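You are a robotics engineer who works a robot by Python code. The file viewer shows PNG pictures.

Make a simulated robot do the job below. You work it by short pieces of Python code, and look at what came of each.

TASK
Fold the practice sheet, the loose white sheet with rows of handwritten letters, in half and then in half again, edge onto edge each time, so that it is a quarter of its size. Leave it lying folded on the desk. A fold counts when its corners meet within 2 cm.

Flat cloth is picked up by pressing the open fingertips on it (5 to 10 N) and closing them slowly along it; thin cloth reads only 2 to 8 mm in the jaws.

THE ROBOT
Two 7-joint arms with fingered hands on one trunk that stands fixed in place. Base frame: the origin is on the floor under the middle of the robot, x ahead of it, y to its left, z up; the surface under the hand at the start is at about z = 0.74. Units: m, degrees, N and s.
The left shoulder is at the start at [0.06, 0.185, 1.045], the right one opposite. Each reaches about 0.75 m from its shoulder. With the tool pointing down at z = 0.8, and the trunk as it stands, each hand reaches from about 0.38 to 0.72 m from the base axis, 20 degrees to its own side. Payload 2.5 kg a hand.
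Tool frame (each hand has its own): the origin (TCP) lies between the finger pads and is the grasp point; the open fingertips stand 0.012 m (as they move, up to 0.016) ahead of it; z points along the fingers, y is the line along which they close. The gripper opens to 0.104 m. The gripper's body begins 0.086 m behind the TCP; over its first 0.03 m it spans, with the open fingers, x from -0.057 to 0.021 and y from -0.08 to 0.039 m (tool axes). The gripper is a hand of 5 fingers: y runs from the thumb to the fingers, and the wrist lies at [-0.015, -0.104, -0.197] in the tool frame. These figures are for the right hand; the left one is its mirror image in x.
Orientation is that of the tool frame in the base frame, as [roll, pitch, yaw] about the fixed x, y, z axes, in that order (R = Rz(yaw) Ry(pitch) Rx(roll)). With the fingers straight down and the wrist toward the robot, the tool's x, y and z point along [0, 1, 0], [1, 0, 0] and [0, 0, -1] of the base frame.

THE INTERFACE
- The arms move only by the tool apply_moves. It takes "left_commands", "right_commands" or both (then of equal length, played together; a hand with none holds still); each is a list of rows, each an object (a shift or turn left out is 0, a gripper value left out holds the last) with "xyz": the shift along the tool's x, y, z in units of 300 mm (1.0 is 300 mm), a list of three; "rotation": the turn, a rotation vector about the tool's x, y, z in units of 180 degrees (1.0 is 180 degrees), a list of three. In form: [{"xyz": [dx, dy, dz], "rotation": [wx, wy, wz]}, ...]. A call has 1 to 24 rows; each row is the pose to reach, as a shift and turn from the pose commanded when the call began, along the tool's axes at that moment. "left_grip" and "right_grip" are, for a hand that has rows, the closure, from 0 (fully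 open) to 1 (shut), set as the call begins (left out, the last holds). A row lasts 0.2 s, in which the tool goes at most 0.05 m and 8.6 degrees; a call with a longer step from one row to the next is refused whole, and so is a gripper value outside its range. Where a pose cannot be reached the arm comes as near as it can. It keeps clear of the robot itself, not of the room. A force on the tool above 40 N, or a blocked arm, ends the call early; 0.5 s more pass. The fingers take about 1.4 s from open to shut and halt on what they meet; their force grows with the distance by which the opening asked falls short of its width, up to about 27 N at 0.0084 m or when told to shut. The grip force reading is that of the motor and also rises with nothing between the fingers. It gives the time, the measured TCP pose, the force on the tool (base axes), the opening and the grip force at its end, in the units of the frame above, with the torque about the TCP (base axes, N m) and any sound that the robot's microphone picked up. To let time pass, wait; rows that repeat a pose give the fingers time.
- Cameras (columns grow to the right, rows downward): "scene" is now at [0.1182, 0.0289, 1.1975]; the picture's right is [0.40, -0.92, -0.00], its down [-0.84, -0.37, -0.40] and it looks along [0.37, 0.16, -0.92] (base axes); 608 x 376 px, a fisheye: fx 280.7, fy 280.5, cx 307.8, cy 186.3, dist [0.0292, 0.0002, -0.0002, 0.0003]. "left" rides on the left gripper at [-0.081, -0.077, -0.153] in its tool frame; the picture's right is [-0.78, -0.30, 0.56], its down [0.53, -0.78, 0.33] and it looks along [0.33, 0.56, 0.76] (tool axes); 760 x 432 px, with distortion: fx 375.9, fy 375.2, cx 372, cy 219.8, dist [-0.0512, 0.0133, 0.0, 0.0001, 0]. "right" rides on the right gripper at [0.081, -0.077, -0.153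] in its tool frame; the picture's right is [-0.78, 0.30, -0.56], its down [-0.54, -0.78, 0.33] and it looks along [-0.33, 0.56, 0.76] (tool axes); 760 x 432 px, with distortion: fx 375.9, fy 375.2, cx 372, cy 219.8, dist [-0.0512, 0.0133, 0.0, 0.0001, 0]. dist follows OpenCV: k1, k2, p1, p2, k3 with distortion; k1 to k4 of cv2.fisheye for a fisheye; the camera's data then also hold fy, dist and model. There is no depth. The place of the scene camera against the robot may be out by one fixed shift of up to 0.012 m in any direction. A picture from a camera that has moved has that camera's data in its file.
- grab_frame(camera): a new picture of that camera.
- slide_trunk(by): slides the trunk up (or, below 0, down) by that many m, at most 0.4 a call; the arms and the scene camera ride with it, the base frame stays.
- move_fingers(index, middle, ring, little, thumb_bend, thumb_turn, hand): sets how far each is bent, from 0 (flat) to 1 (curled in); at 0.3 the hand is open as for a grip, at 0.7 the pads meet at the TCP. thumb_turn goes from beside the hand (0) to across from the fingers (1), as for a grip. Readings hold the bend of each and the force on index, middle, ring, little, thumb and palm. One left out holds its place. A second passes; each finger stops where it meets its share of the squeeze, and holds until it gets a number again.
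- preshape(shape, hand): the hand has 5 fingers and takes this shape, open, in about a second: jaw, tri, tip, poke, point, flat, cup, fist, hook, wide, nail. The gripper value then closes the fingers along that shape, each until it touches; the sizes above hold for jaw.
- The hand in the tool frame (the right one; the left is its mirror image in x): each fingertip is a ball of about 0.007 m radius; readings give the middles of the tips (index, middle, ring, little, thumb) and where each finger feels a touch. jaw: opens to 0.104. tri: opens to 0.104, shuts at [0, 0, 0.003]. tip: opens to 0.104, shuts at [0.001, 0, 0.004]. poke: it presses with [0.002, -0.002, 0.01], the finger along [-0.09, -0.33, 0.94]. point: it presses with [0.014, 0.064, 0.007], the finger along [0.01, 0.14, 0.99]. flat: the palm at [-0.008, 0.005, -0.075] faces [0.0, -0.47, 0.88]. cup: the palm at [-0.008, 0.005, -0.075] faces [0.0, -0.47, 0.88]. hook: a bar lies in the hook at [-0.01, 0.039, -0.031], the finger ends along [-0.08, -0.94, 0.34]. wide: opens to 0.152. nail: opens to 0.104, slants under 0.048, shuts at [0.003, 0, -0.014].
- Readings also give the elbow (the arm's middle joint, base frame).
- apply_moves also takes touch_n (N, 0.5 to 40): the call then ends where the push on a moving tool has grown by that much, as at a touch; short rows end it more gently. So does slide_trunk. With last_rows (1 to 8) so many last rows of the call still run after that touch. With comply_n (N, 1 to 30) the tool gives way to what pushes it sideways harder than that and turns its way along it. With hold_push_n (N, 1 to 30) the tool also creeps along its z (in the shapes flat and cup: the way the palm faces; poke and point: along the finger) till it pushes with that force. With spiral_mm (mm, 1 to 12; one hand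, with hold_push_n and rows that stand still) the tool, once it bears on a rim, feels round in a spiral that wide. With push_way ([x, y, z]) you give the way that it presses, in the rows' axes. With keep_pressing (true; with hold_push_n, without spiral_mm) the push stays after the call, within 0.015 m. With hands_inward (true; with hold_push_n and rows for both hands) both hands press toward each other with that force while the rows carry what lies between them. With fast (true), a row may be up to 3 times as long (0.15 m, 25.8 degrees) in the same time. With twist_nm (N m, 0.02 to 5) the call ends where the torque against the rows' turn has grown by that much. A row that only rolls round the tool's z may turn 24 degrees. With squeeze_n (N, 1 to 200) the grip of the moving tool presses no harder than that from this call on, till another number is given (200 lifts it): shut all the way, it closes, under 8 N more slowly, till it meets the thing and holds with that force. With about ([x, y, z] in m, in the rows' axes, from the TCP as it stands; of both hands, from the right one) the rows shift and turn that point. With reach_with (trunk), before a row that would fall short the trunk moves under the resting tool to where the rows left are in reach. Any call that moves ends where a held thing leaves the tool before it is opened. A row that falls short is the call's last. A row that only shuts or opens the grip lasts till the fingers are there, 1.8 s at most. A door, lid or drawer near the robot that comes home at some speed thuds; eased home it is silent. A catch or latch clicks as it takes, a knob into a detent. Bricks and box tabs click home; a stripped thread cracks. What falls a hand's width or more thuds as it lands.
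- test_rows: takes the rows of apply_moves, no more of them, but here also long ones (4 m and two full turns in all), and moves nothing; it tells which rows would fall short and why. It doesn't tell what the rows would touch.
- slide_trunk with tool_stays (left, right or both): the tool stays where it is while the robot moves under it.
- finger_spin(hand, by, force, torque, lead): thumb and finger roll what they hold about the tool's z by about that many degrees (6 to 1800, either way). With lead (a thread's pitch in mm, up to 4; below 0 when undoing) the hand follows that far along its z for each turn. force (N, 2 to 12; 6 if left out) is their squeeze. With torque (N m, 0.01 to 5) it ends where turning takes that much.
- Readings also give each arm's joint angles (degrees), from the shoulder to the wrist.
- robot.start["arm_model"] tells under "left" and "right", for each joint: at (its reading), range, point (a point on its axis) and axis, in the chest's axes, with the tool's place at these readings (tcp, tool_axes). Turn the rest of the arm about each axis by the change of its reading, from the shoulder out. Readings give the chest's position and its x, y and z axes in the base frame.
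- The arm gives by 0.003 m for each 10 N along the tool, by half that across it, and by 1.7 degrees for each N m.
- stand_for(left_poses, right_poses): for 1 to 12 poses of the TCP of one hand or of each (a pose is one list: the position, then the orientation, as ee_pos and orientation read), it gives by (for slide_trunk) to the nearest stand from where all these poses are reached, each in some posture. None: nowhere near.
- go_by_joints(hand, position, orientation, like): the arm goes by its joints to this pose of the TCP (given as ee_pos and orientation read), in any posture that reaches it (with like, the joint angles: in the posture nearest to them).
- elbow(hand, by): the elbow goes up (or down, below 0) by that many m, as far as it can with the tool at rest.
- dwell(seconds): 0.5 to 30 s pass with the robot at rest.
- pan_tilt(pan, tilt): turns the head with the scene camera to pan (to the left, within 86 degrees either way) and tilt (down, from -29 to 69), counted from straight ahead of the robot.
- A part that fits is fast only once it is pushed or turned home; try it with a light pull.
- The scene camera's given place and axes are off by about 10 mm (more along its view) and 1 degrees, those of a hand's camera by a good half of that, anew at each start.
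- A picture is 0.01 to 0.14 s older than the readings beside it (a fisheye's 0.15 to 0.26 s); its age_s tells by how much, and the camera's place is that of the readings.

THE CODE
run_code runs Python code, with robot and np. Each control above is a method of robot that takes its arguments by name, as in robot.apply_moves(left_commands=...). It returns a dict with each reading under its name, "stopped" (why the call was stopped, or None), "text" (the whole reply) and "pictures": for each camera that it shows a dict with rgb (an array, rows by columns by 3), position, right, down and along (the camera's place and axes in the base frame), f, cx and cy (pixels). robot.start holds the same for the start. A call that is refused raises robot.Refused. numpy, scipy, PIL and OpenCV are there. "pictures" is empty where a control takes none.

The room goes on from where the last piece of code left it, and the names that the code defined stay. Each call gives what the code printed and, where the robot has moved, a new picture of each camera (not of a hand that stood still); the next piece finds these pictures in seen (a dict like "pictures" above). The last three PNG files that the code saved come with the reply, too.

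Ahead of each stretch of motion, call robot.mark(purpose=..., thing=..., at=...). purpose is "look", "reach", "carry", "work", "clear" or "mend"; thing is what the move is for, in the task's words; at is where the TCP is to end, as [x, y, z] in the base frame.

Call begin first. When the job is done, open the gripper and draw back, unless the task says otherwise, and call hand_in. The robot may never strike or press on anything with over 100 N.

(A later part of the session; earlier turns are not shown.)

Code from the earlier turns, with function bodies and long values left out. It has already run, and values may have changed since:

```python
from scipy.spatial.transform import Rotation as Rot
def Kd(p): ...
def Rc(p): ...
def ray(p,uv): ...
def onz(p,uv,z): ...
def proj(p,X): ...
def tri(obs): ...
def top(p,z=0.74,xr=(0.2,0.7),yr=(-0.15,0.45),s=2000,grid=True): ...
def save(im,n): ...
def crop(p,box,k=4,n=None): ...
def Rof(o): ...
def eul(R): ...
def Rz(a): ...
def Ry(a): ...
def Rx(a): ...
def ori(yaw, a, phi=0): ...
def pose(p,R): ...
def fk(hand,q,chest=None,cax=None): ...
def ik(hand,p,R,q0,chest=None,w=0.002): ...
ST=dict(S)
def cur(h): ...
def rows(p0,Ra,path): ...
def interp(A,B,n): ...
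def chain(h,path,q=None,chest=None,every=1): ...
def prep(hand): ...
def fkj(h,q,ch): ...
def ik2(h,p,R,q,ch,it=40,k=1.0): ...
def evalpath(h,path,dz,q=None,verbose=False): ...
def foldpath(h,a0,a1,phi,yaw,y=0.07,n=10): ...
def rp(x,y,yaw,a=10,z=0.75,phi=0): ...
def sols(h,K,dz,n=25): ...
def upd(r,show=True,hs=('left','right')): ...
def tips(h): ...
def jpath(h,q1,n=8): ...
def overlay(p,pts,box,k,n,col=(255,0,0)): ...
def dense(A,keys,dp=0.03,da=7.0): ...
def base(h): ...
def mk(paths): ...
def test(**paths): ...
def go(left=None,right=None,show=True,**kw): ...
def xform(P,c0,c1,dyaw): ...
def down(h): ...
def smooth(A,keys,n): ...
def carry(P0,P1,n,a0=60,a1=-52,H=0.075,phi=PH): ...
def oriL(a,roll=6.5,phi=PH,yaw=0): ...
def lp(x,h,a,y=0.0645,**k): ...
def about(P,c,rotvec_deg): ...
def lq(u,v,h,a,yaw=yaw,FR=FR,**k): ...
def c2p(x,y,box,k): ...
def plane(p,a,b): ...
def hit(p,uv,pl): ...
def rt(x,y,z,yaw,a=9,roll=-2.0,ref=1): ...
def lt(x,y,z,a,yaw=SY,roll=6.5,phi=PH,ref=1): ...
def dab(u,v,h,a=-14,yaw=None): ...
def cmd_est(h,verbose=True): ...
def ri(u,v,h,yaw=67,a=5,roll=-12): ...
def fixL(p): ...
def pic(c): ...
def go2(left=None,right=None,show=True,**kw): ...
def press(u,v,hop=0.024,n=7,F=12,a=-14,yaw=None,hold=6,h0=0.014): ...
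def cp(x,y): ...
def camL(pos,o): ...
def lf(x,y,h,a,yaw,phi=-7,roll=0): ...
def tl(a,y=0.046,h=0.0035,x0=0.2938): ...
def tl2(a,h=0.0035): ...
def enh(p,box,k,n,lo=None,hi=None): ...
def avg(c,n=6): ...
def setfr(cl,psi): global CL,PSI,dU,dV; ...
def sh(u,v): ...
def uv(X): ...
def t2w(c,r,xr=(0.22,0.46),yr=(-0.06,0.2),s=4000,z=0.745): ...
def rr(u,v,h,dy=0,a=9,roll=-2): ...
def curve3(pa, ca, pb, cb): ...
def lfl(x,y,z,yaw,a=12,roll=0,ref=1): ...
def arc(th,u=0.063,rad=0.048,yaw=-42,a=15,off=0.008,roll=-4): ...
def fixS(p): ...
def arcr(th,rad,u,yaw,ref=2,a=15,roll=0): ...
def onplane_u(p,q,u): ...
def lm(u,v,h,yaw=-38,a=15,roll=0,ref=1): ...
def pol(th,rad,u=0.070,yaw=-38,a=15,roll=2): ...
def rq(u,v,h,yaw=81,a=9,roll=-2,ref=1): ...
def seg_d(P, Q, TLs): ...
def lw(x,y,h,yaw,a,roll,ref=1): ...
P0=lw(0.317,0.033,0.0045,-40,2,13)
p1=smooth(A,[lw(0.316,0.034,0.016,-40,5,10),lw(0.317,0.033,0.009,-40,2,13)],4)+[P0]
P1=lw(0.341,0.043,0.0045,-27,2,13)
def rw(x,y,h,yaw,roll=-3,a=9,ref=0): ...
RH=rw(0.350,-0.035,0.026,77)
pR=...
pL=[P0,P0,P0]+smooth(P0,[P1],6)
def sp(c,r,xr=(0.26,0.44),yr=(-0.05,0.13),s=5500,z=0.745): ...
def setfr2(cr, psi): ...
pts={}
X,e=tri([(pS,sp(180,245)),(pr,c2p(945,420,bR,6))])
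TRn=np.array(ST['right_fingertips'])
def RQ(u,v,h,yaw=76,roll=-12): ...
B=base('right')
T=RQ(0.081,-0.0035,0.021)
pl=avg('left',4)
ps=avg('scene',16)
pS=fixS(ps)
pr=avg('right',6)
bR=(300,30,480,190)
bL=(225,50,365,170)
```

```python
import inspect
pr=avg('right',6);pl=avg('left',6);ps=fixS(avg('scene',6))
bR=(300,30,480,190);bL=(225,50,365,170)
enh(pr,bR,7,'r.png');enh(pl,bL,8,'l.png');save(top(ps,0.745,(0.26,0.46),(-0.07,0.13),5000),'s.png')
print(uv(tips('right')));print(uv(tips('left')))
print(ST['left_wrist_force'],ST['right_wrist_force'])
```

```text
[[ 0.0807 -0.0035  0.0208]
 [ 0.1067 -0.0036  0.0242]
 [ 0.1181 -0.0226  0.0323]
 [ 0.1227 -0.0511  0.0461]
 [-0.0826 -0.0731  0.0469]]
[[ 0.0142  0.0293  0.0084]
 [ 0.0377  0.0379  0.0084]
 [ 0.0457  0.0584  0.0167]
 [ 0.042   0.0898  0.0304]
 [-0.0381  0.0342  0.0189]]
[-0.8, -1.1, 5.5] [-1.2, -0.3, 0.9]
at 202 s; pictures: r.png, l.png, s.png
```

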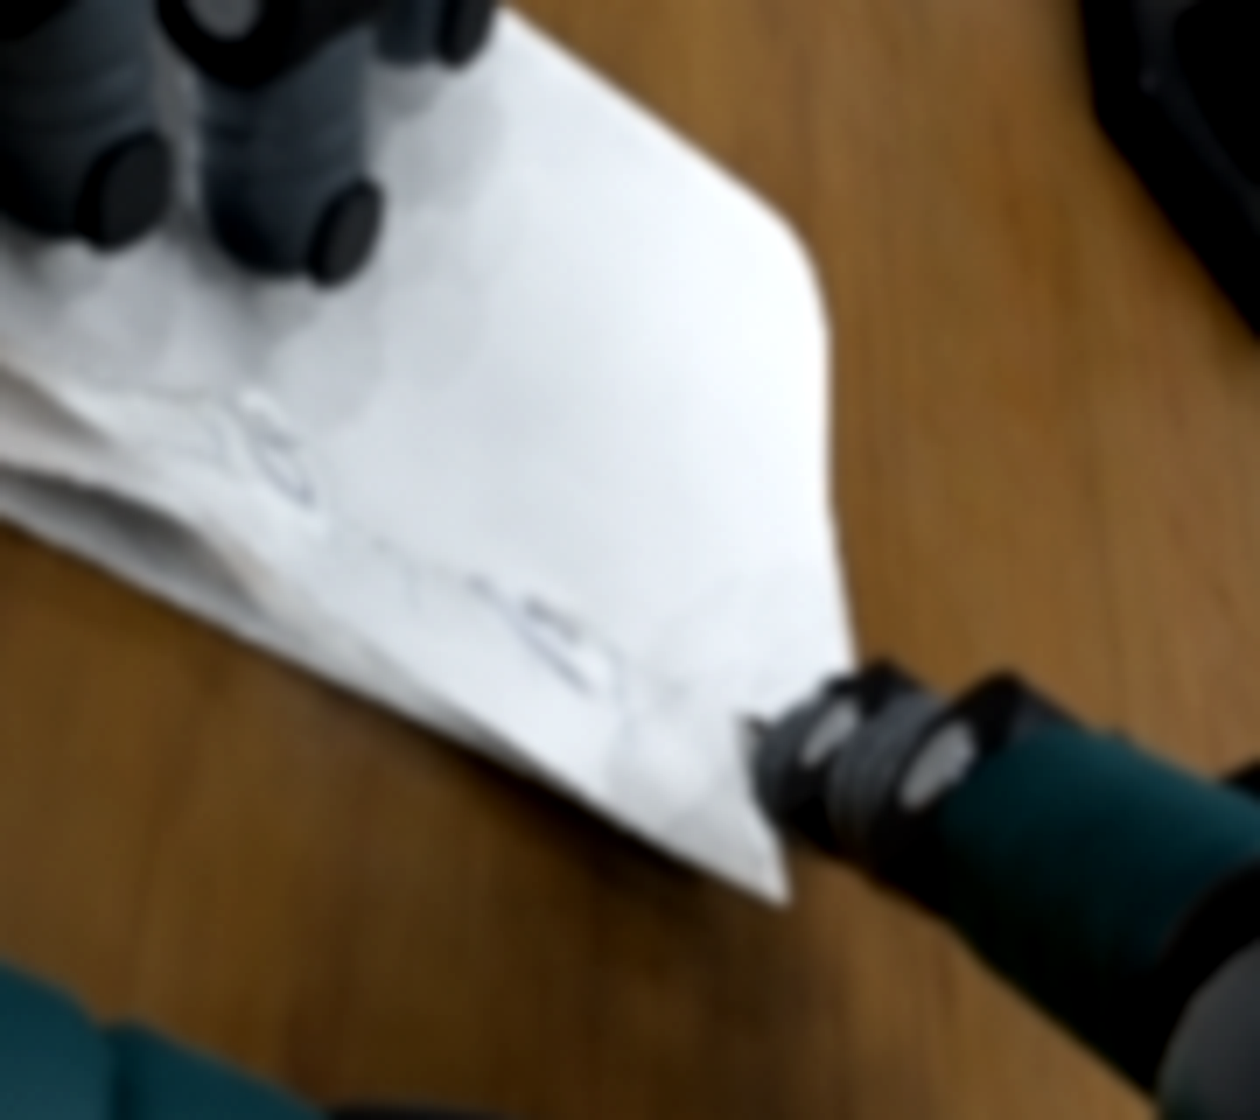

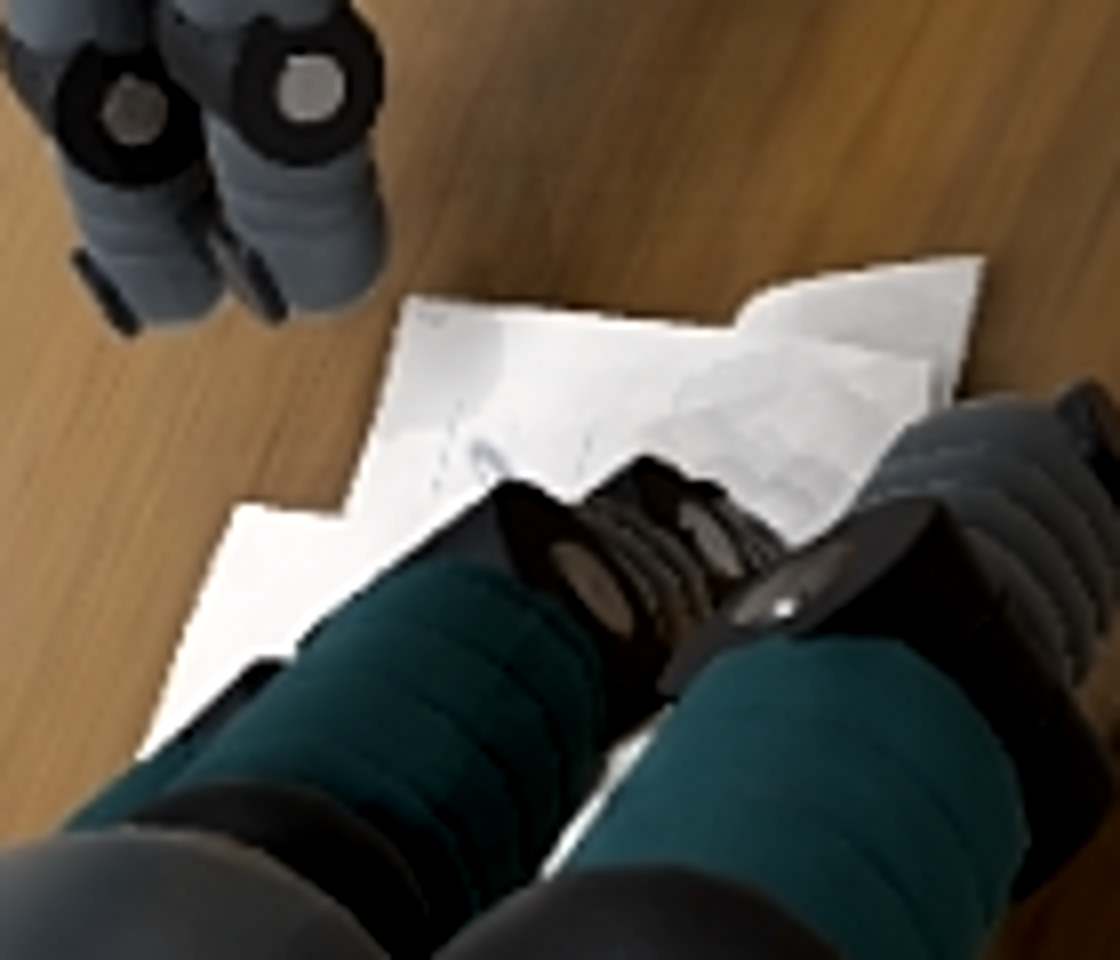

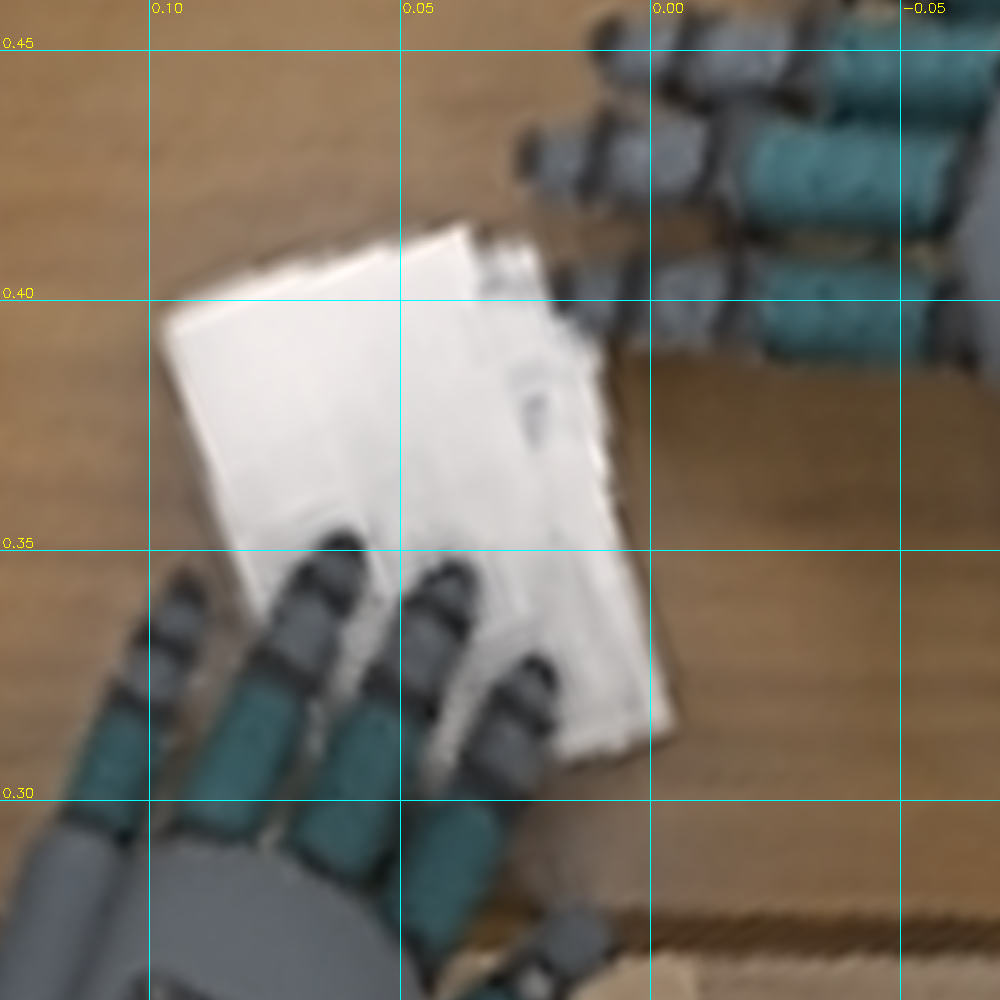

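```python
X,e=tri([(pr,c2p(790,908,bR,7)),(pl,c2p(405,297,bL,8))]);print('UL',uv(X),e)
for z in (0.741,0.745,0.75):
    print(z,'UL r',uv(onz(pr,c2p(790,908,bR,7),z)),'UL l',uv(onz(pl,c2p(405,297,bL,8),z)))
    print(z,'LL l',uv(onz(pl,c2p(235,505,bL,8),z)),'CR l',uv(onz(pl,c2p(983,256,bL,8),z)),'CL l',uv(onz(pl,c2p(930,358,bL,8),z)))
save(pr['rgb'],'r.png');save(pl['rgb'],'l.png');save(crop(ps,(150,100,450,376),3),'s.png')
```

```text
UL [[ 0.0929 -0.0086  0.0063]] [array([ 4.1, -2. ]), array([3.9, 0.6])]
0.741 UL r [[ 0.0967 -0.0064  0.001 ]] UL l [[ 0.1163 -0.0158  0.001 ]]
0.741 LL l [[0.1478 0.0031 0.001 ]] CR l [[0.0054 0.     0.001 ]] CL l [[0.0087 0.0074 0.001 ]]
0.745 UL r [[ 0.0897 -0.0105  0.005 ]] UL l [[ 0.1049 -0.0118  0.005 ]]
0.745 LL l [[0.1352 0.0063 0.005 ]] CR l [[-0.0017  0.0033  0.005 ]] CL l [[0.0014 0.0105 0.005 ]]
0.75 UL r [[ 0.081  -0.0156  0.01  ]] UL l [[ 0.0907 -0.0069  0.01  ]]
0.75 LL l [[0.1195 0.0103 0.01  ]] CR l [[-0.0106  0.0075  0.01  ]] CL l [[-0.0077  0.0143  0.01  ]]
at 202 s; pictures: r.png, l.png, s.png
```

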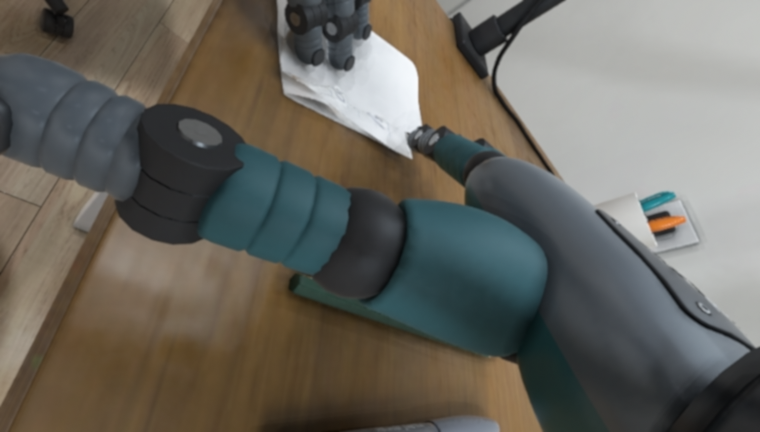

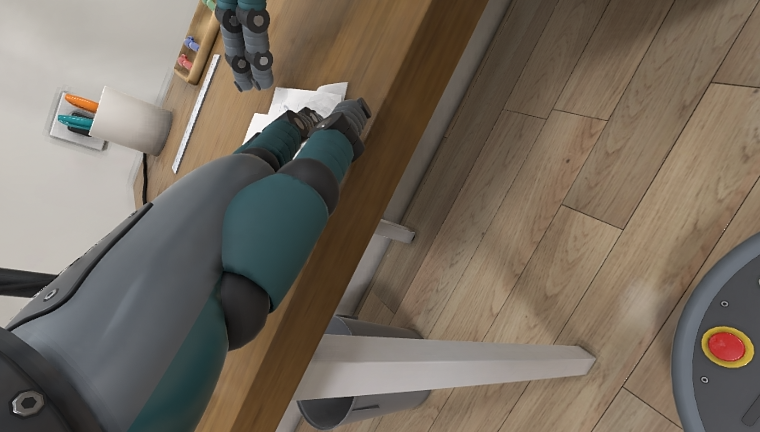

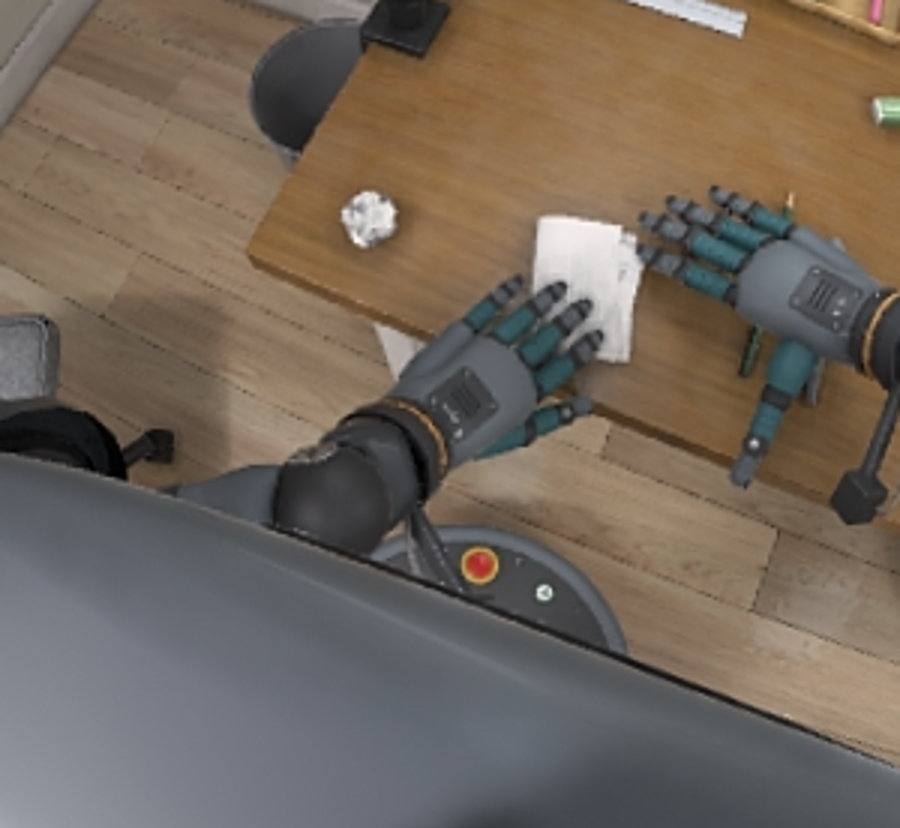

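```python
P=np.r_[tips('right')[:2],tips('left')[:3]]
overlay(pr,P,bR,7,'r.png');overlay(pl,P,bL,8,'l.png')
ps=fixS(avg('scene',16))
bS=(315,160,385,230)
overlay(ps,P,bS,14,'s.png')
print(proj(pr,P));print(proj(pl,P))
```

```text
[[423.1311 133.2006]
 [450.2858 144.4198]
 [316.9643  46.3305]
 [347.4027  55.2267]
 [362.6466  26.221 ]]
[[265.7638  81.7429]
 [247.9806  85.4006]
 [314.7592 125.2809]
 [292.1334 141.2958]
 [265.4144 168.2001]]
at 202 s; pictures: r.png, l.png, s.png
```

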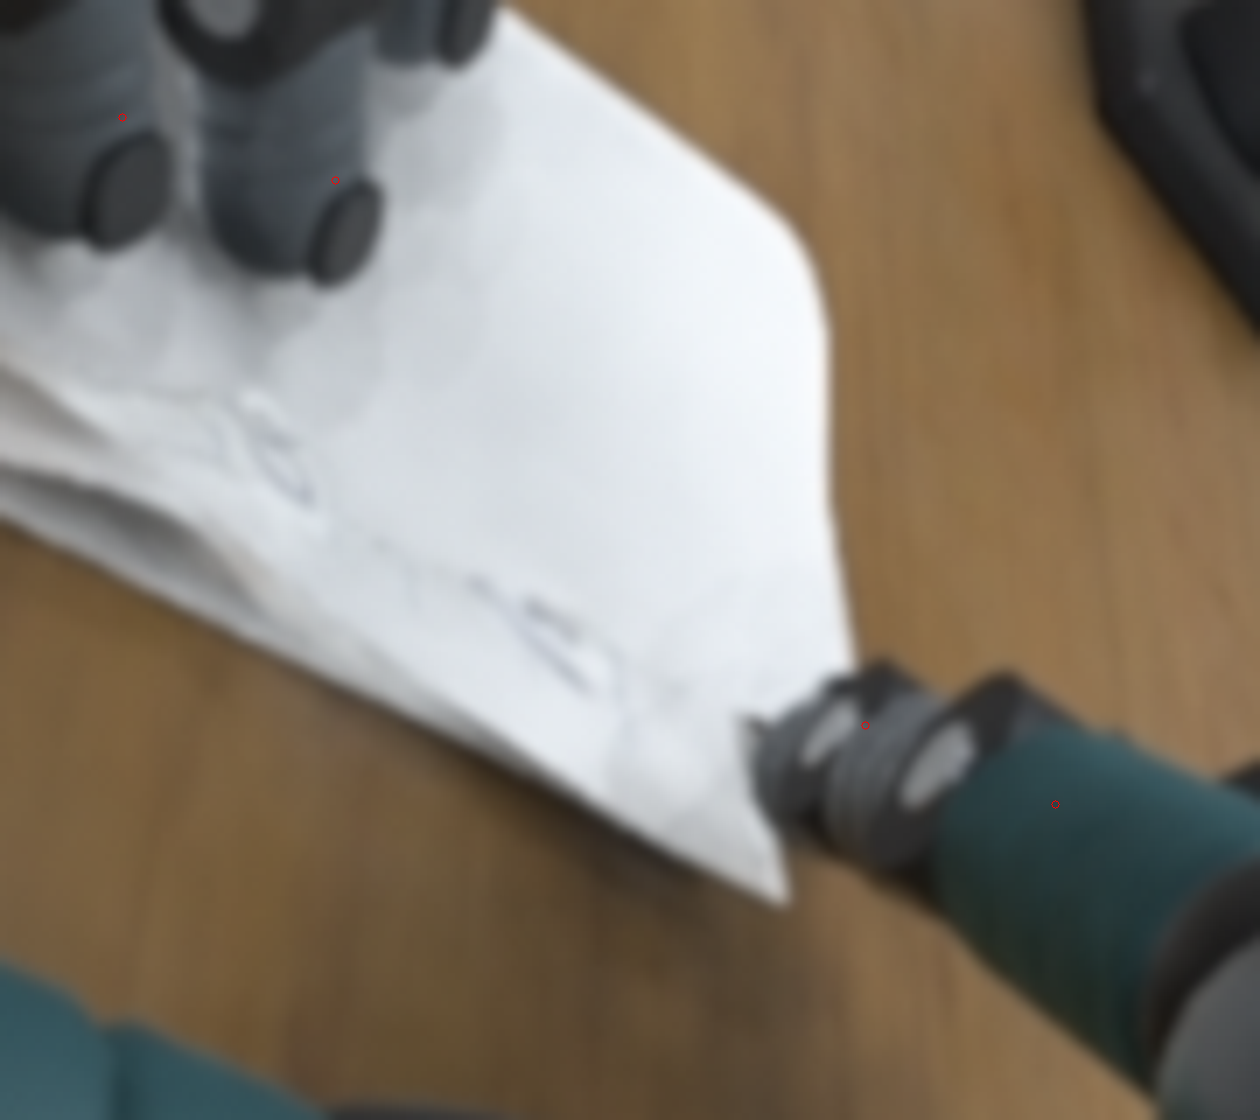

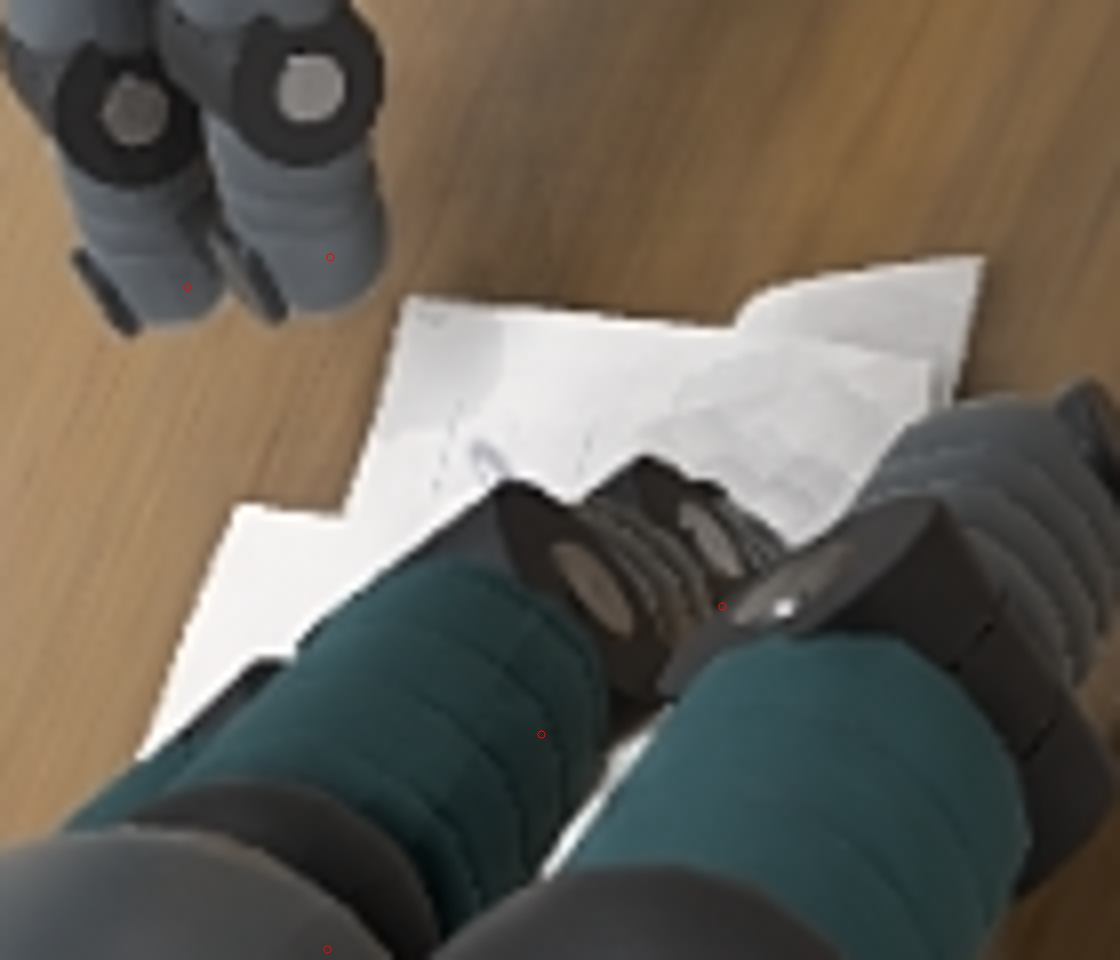

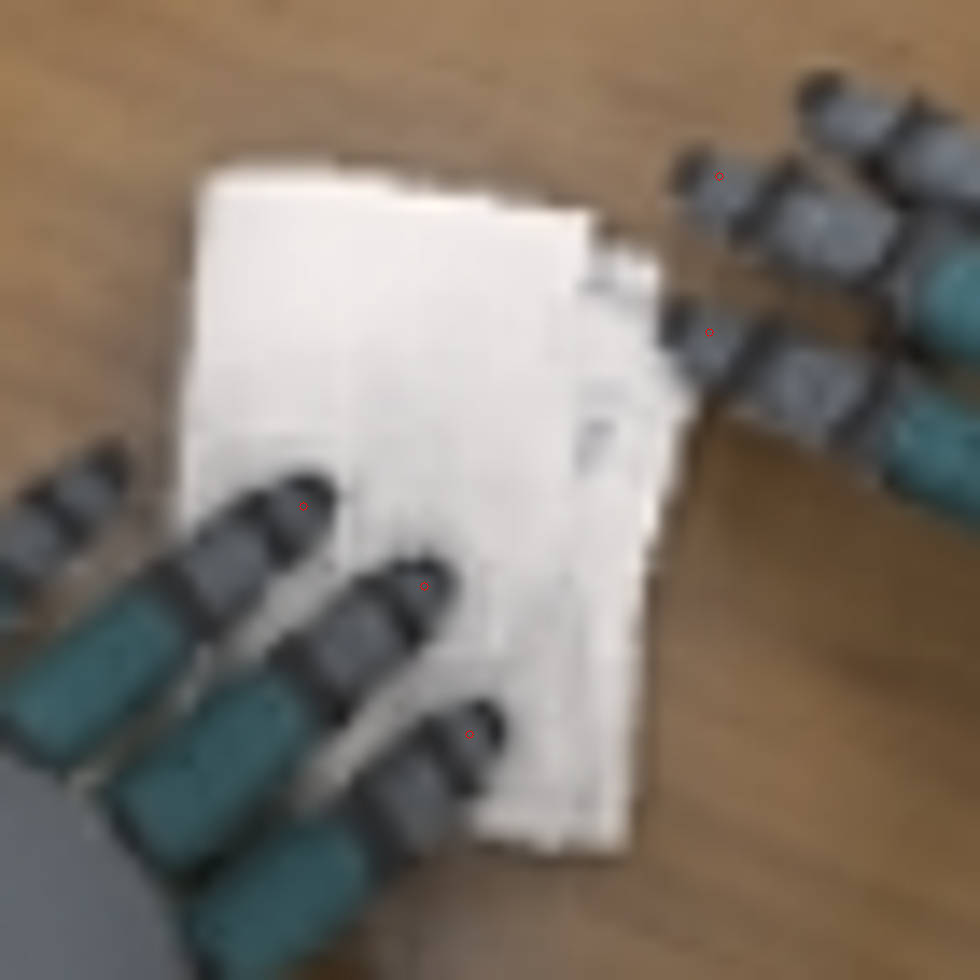

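```python
def fixR(p):
    p=dict(p);p['cx']-=7.3;p['cy']+=6.0;return p
def fixL(p):
    p=dict(p);p['cx']-=1.5;return p
pr_=fixR(pr);pl_=fixL(pl)
X,e=tri([(pr_,c2p(790,908,bR,7)),(pl_,c2p(405,297,bL,8))]);print('UL',uv(X),e)
X2,e=tri([(ps,c2p(592,212,bS,14)),(pl_,c2p(235,505,bL,8))]);print('LL',uv(X2),e)
X3,e=tri([(ps,c2p(625,850,bS,14)),(pl_,c2p(983,256,bL,8))]);print('CR',uv(X3),e)
print('LR',uv(onz(ps,c2p(660,262,bS,14),0.741)))
print((proj(ps,X)+0.5-np.array(bS[:2]))*14)
print(uv(onz(ps,c2p(697,395,bS,14),0.748)))
```

```text
UL [[ 0.092  -0.0077  0.009 ]] [array([-0.8,  0.4]), array([-0.7, -0.1])]
LL [[0.1027 0.0148 0.0143]] [array([0.3, 0.1]), array([-0.3,  0.8])]
CR [[-0.0006  0.0029  0.0036]] [array([0.2, 0.1]), array([-0.4,  0.8])]
LR [[0.1018 0.0019 0.001 ]]
[[724.1947 301.8619]]
[[ 0.0754 -0.0039  0.008 ]]
at 202 s; pictures: none, as the robot has not moved
```

```python
Q1=RQ(0.0845,-0.003,0.012);Q2=RQ(0.085,-0.003,0.003)
robot.mark(purpose='reach',thing='inner corner of the practice sheet',at=[float(v) for v in Q2[0]])
r=go2(right=[Q1,RQ(0.085,-0.003,0.007),Q2,Q2,Q2])
print(uv(tips('right'))[:2]);print(ST['left_wrist_force'])
pr=fixR(avg('right',4));pl=fixL(avg('left',4));ps=fixS(avg('scene',10))
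enh(pr,(280,40,460,200),6,'r.png');enh(pl,bL,8,'l.png');enh(ps,bS,14,'s.png')
```

```text
stopped: None t 203.2 chest [0.0013, -0.001, 1.1682]
right [0.3952, -0.0742, 0.7142] [170.7, 12.1, 165.6] F [0.1, -2.2, 2.3] w 0.166 g 0.3 ff [0.2, 0.1, 0.0, 0.0, 0.1, 0.1] q [15.7, 37.2, -45.2, 92.1, -109.6, 39.4, 117.9]
[[ 0.0873 -0.0018  0.0059]
 [ 0.1117 -0.0023  0.0089]]
[-0.5, -0.9, 5.8]
at 203 s; pictures: scene, right, r.png, l.png, s.png
```

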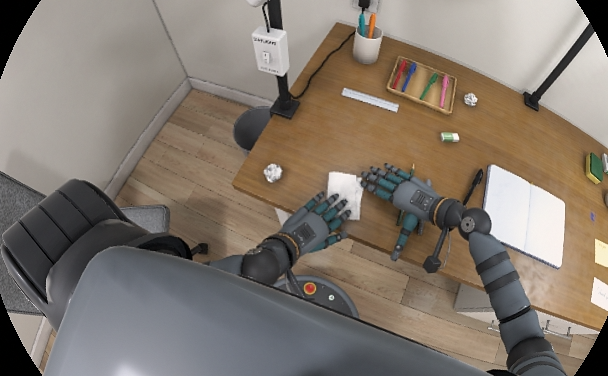

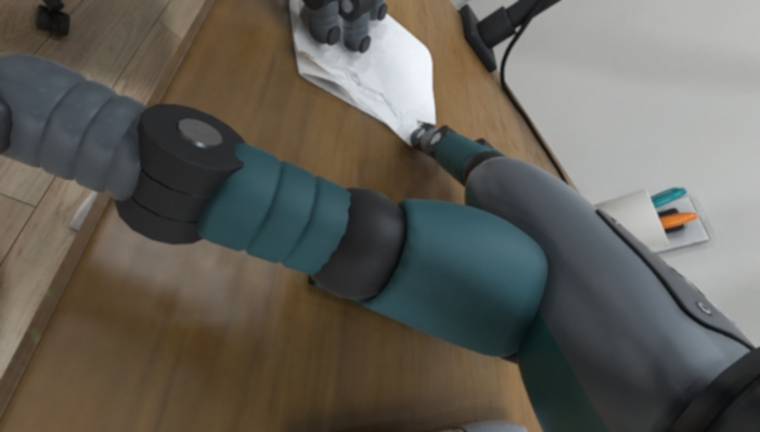

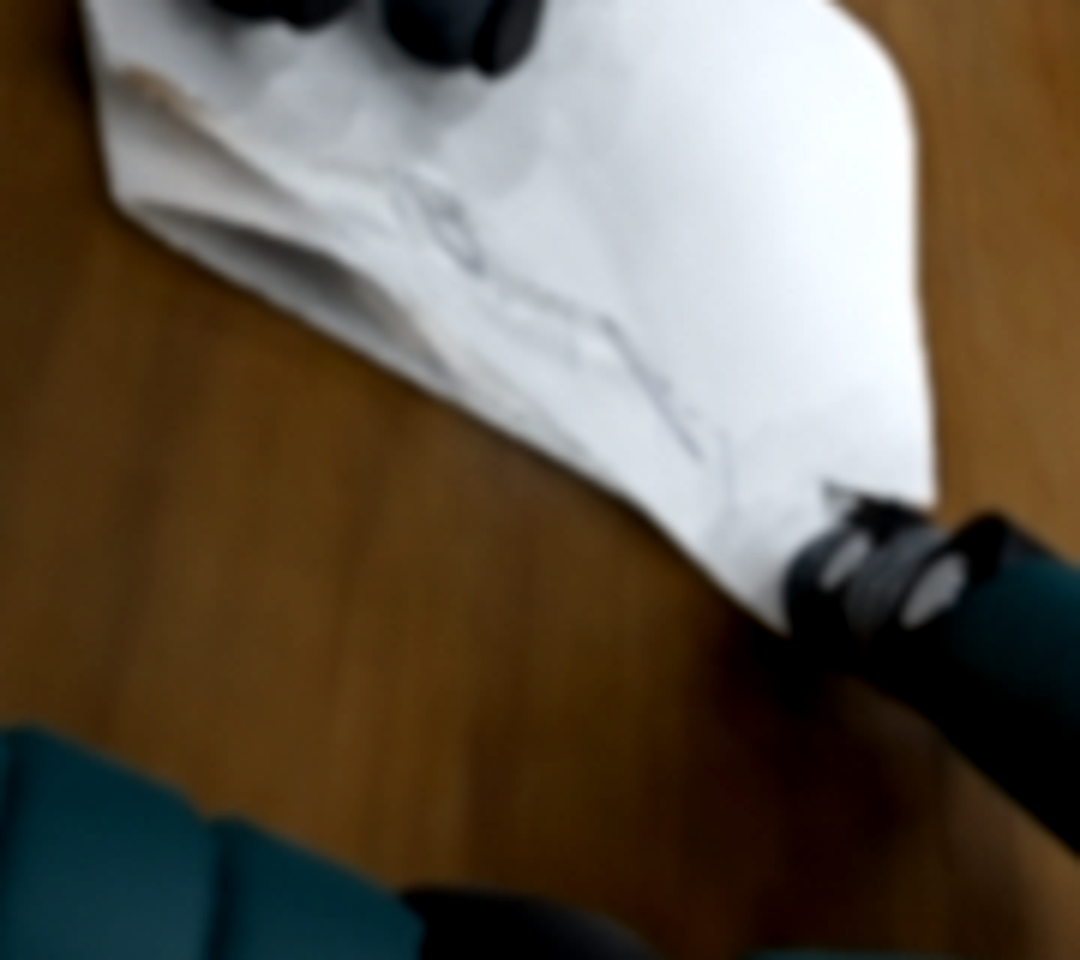

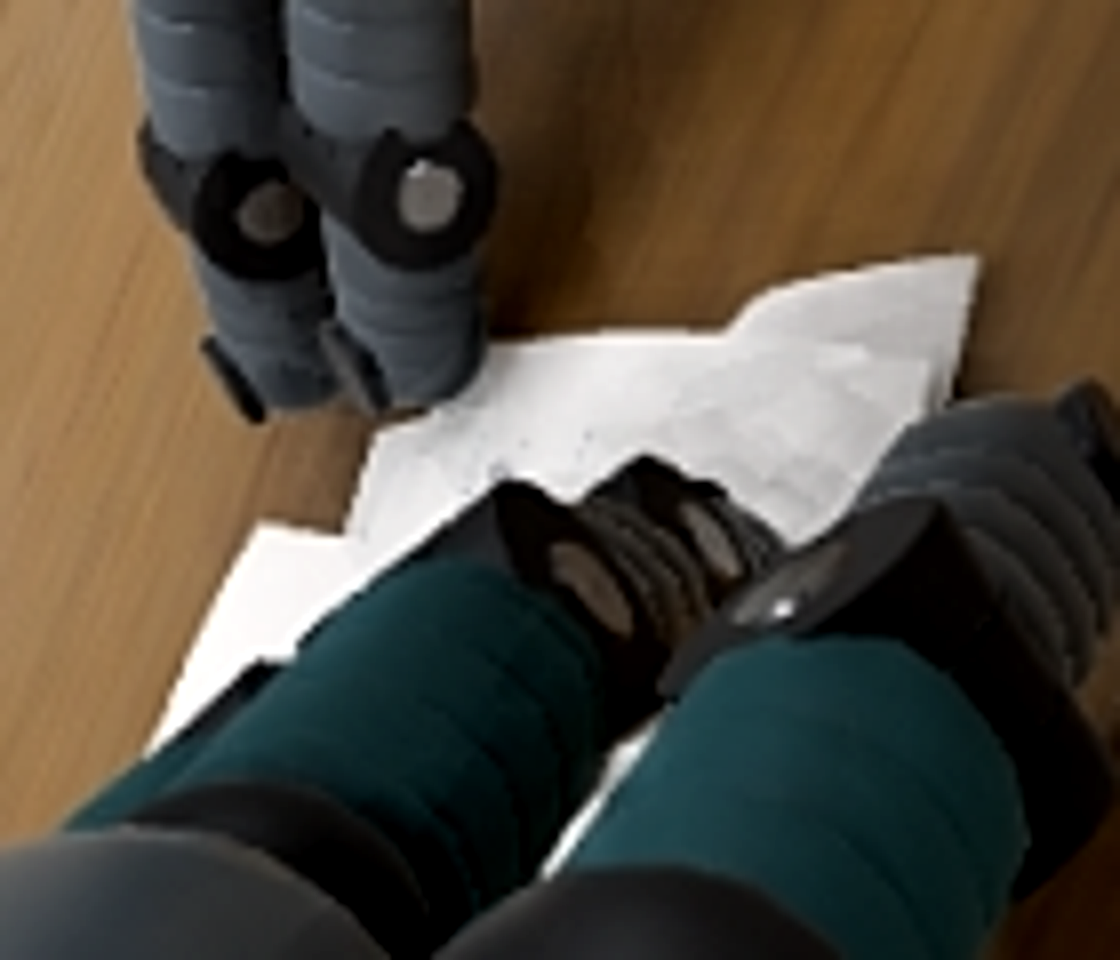

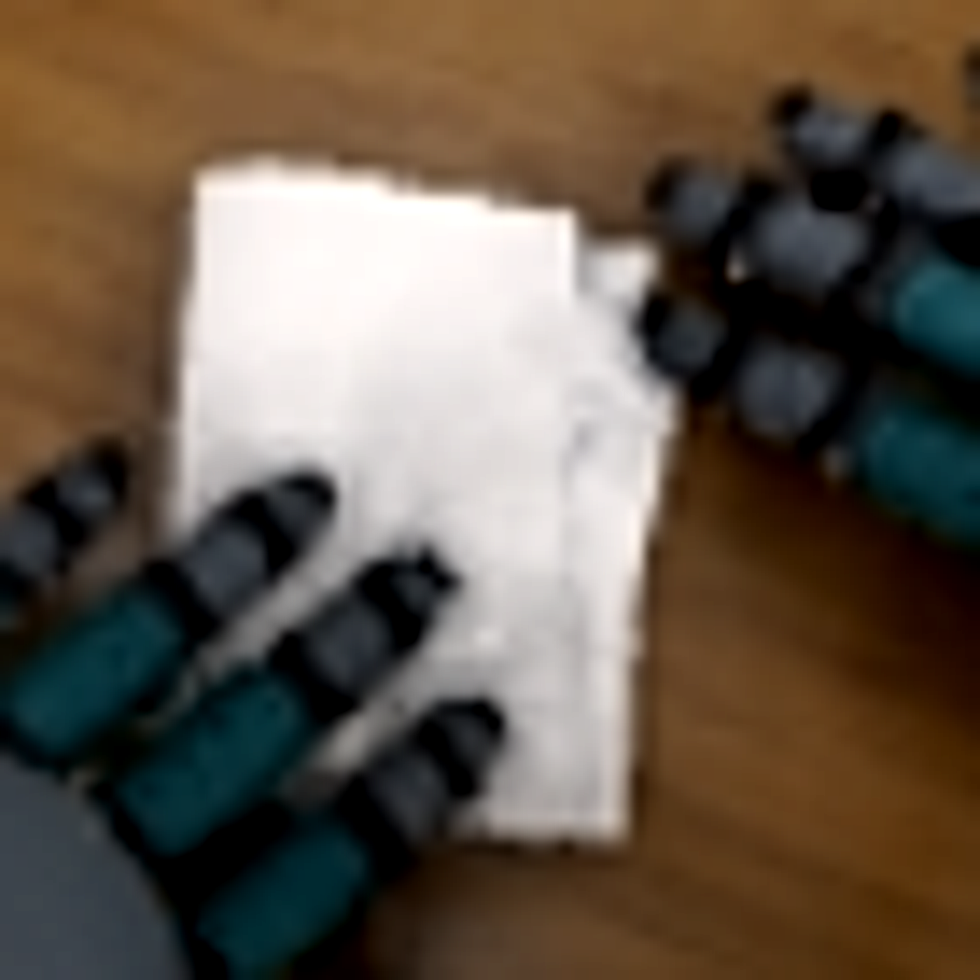

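```python
P1=lw(0.341,0.043,0.0045,-27,2,13);P1b=lw(0.341,0.043,0.0057,-27,2,13)
path=[RQ(0.085,-0.003,0.0005),RQ(0.085,-0.003,0.0)]+[RQ(0.085+0.011*s,-0.003+0.009*s**1.3,0.0) for s in np.linspace(1/6,1,6)]
path+=[path[-1]]*2
robot.mark(purpose='work',thing='inner corner of the practice sheet',at=[float(v) for v in path[-1][0]])
r=go2(right=path,left=[P1b]*len(path))
print(uv(tips('right'))[:2]);print(uv(tips('left'))[:2])
pr=fixR(avg('right',4));pl=fixL(avg('left',4));ps=fixS(avg('scene',10))
enh(pr,(280,40,460,200),6,'r.png');enh(pl,bL,8,'l.png');enh(ps,bS,14,'s.png',lo=40)
```

```text
stopped: None t 205.3 chest [0.0014, -0.0008, 1.1682]
left [0.2458, 0.0872, 0.7199] [177.4, -13.0, 63.4] F [0.5, 0.3, 3.1] w 0.0399 g 0.0 ff [0.1, 0.1, 0.0, 0.0, 0.0, 0.0] q [-27.7, 27.7, -40.6, 125.5, -27.8, -55.3, 26.0]
right [0.4026, -0.0623, 0.7127] [170.2, 12.0, 165.9] F [-2.0, -1.4, 4.3] w 0.1652 g 0.3 ff [0.3, 0.1, 0.0, 0.0, 0.0, 0.1] q [17.1, 34.6, -45.8, 89.6, -109.9, 39.7, 117.3]
[[0.096  0.0091 0.0069]
 [0.1216 0.007  0.0083]]
[[0.017  0.0316 0.0081]
 [0.0409 0.0432 0.0074]]
at 205 s; pictures: scene, right, r.png, l.png, s.png
```

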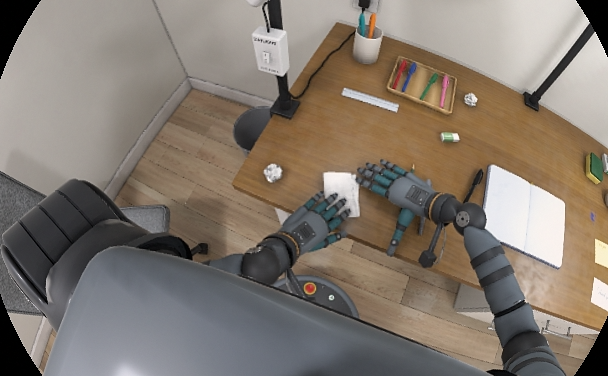

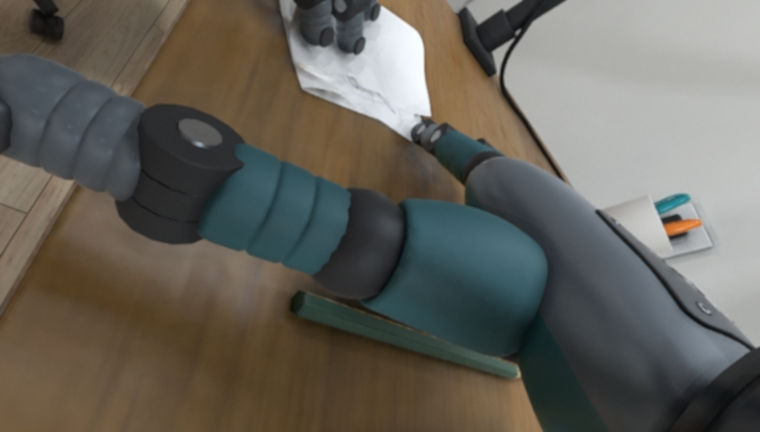

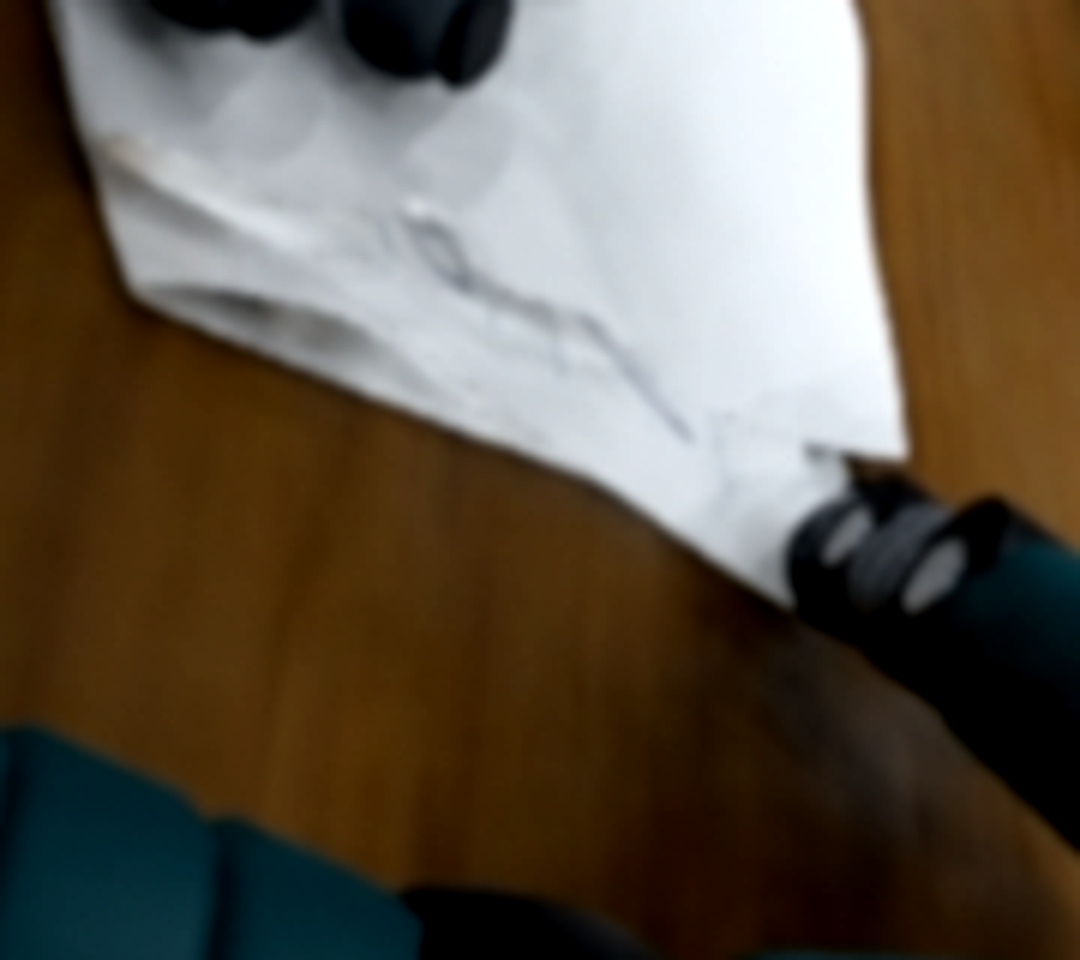

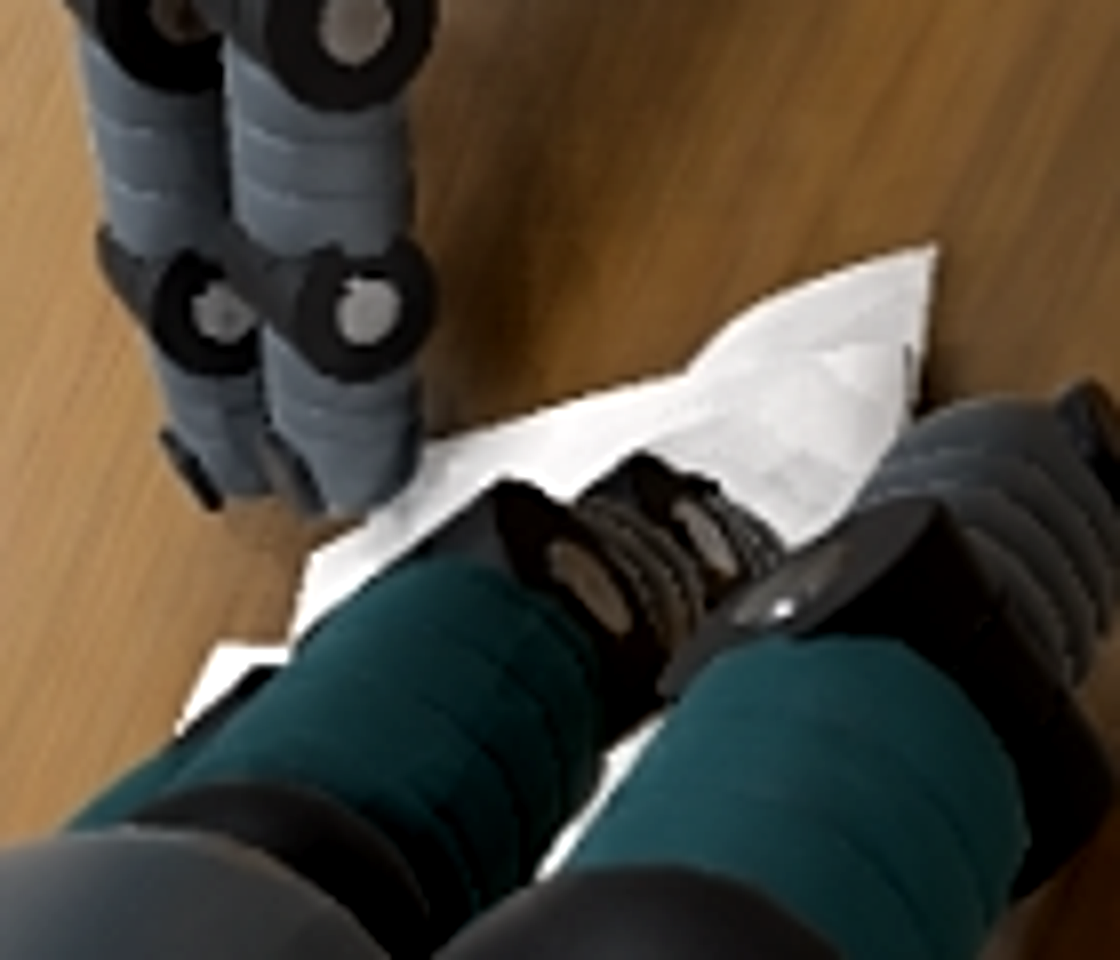

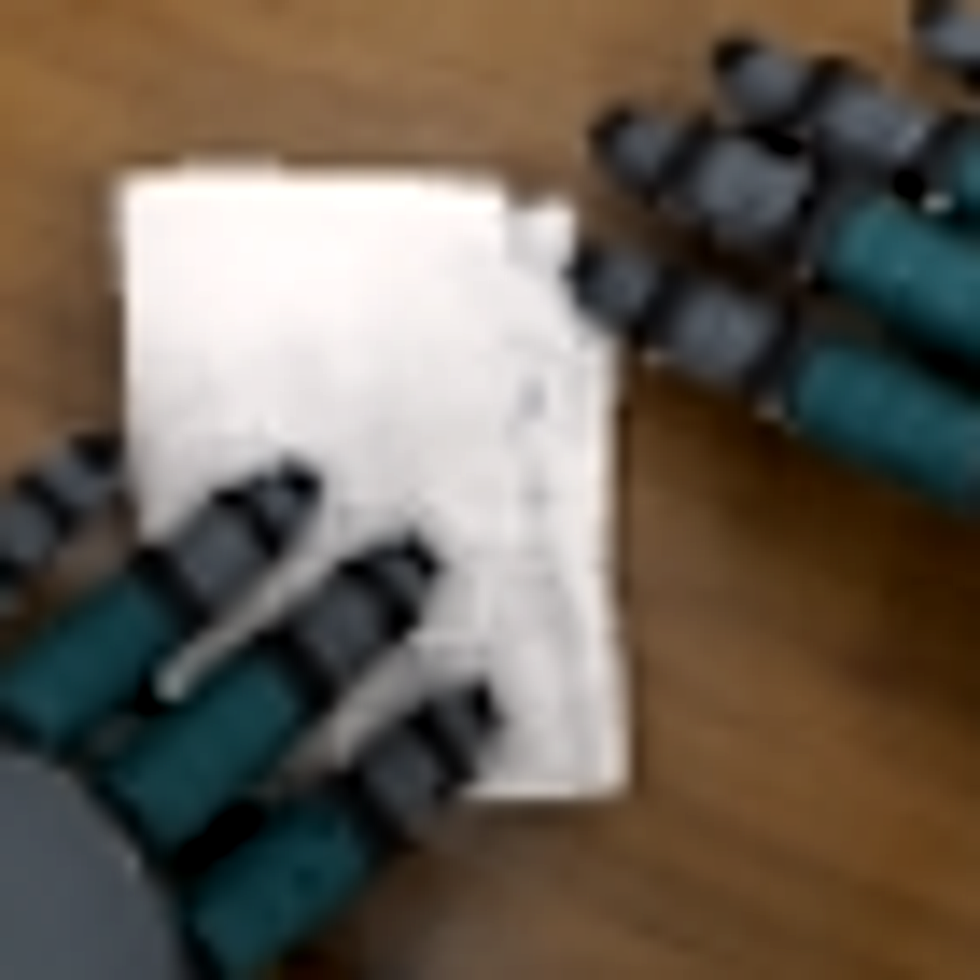

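```python
ps=fixS(avg('scene',16))
A=onz(ps,c2p(628,797,bS,14),0.742).ravel();B=onz(ps,c2p(573,206,bS,14),0.741).ravel()
print(A,B,np.degrees(np.arctan2(*(B-A)[1::-1])),np.linalg.norm(B-A))
X3,e=tri([(ps,c2p(628,797,bS,14)),(pl,c2p(937,242,bL,8)),(pr,c2p(132,297,(280,40,460,200),6))]);print('CR',X3,e)
X2,e=tri([(ps,c2p(505,185,bS,14)),(pl,c2p(213,645,bL,8)),(pr,c2p(908,460,(280,40,460,200),6))]);print('LL',X2,e)
psi=np.degrees(np.arctan2(*(B-X3)[1::-1]));print(psi)
setfr2(X3[:2],psi)
print('LL',uv(X2),'LR',uv(B));print(uv(tips('right'))[:2]);print(uv(tips('left')))
X4,e=tri([(pl,c2p(905,345,bL,8)),(pr,c2p(92,150,(280,40,460,200),6))]);print('CL',uv(X4),e)
print('apex far',uv(onz(ps,c2p(120,180,bS,14),0.748)),'apex mid',uv(onz(ps,c2p(140,530,bS,14),0.746)))
save(top(ps,0.745,(0.28,0.45),(-0.04,0.13),5500),'s.png')
```

```text
[ 0.3239 -0.0025  0.742 ] [0.417  0.0403 0.741 ] 24.6993808846314 0.10249156554489441
CR [ 0.3247 -0.0032  0.739 ] [array([0.2, 0.2]), array([-2.3,  0.7]), array([-2. ,  1.2])]
LL [0.4129 0.0521 0.7466] [array([-0.2,  0.1]), array([-3.4, -1.2]), array([-3.7,  1.9])]
25.24978358311476
LL [[0.1033 0.0125 0.0066]] LR [[ 0.1021 -0.      0.001 ]]
[[ 0.0869 -0.0055  0.0069]
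 [ 0.1119 -0.0114  0.0083]]
[[ 0.0119  0.028   0.0081]
 [ 0.0371  0.036   0.0074]
 [ 0.0474  0.0552  0.0164]
 [ 0.0477  0.0855  0.0298]
 [-0.0393  0.0414  0.0187]]
CL [[-0.003   0.0097  0.0013]] [array([-1.5, -0.2]), array([-2. ,  0.8])]
apex far [[0.1053 0.0755 0.008 ]] apex mid [[0.045  0.0752 0.006 ]]
at 205 s; pictures: s.png
```

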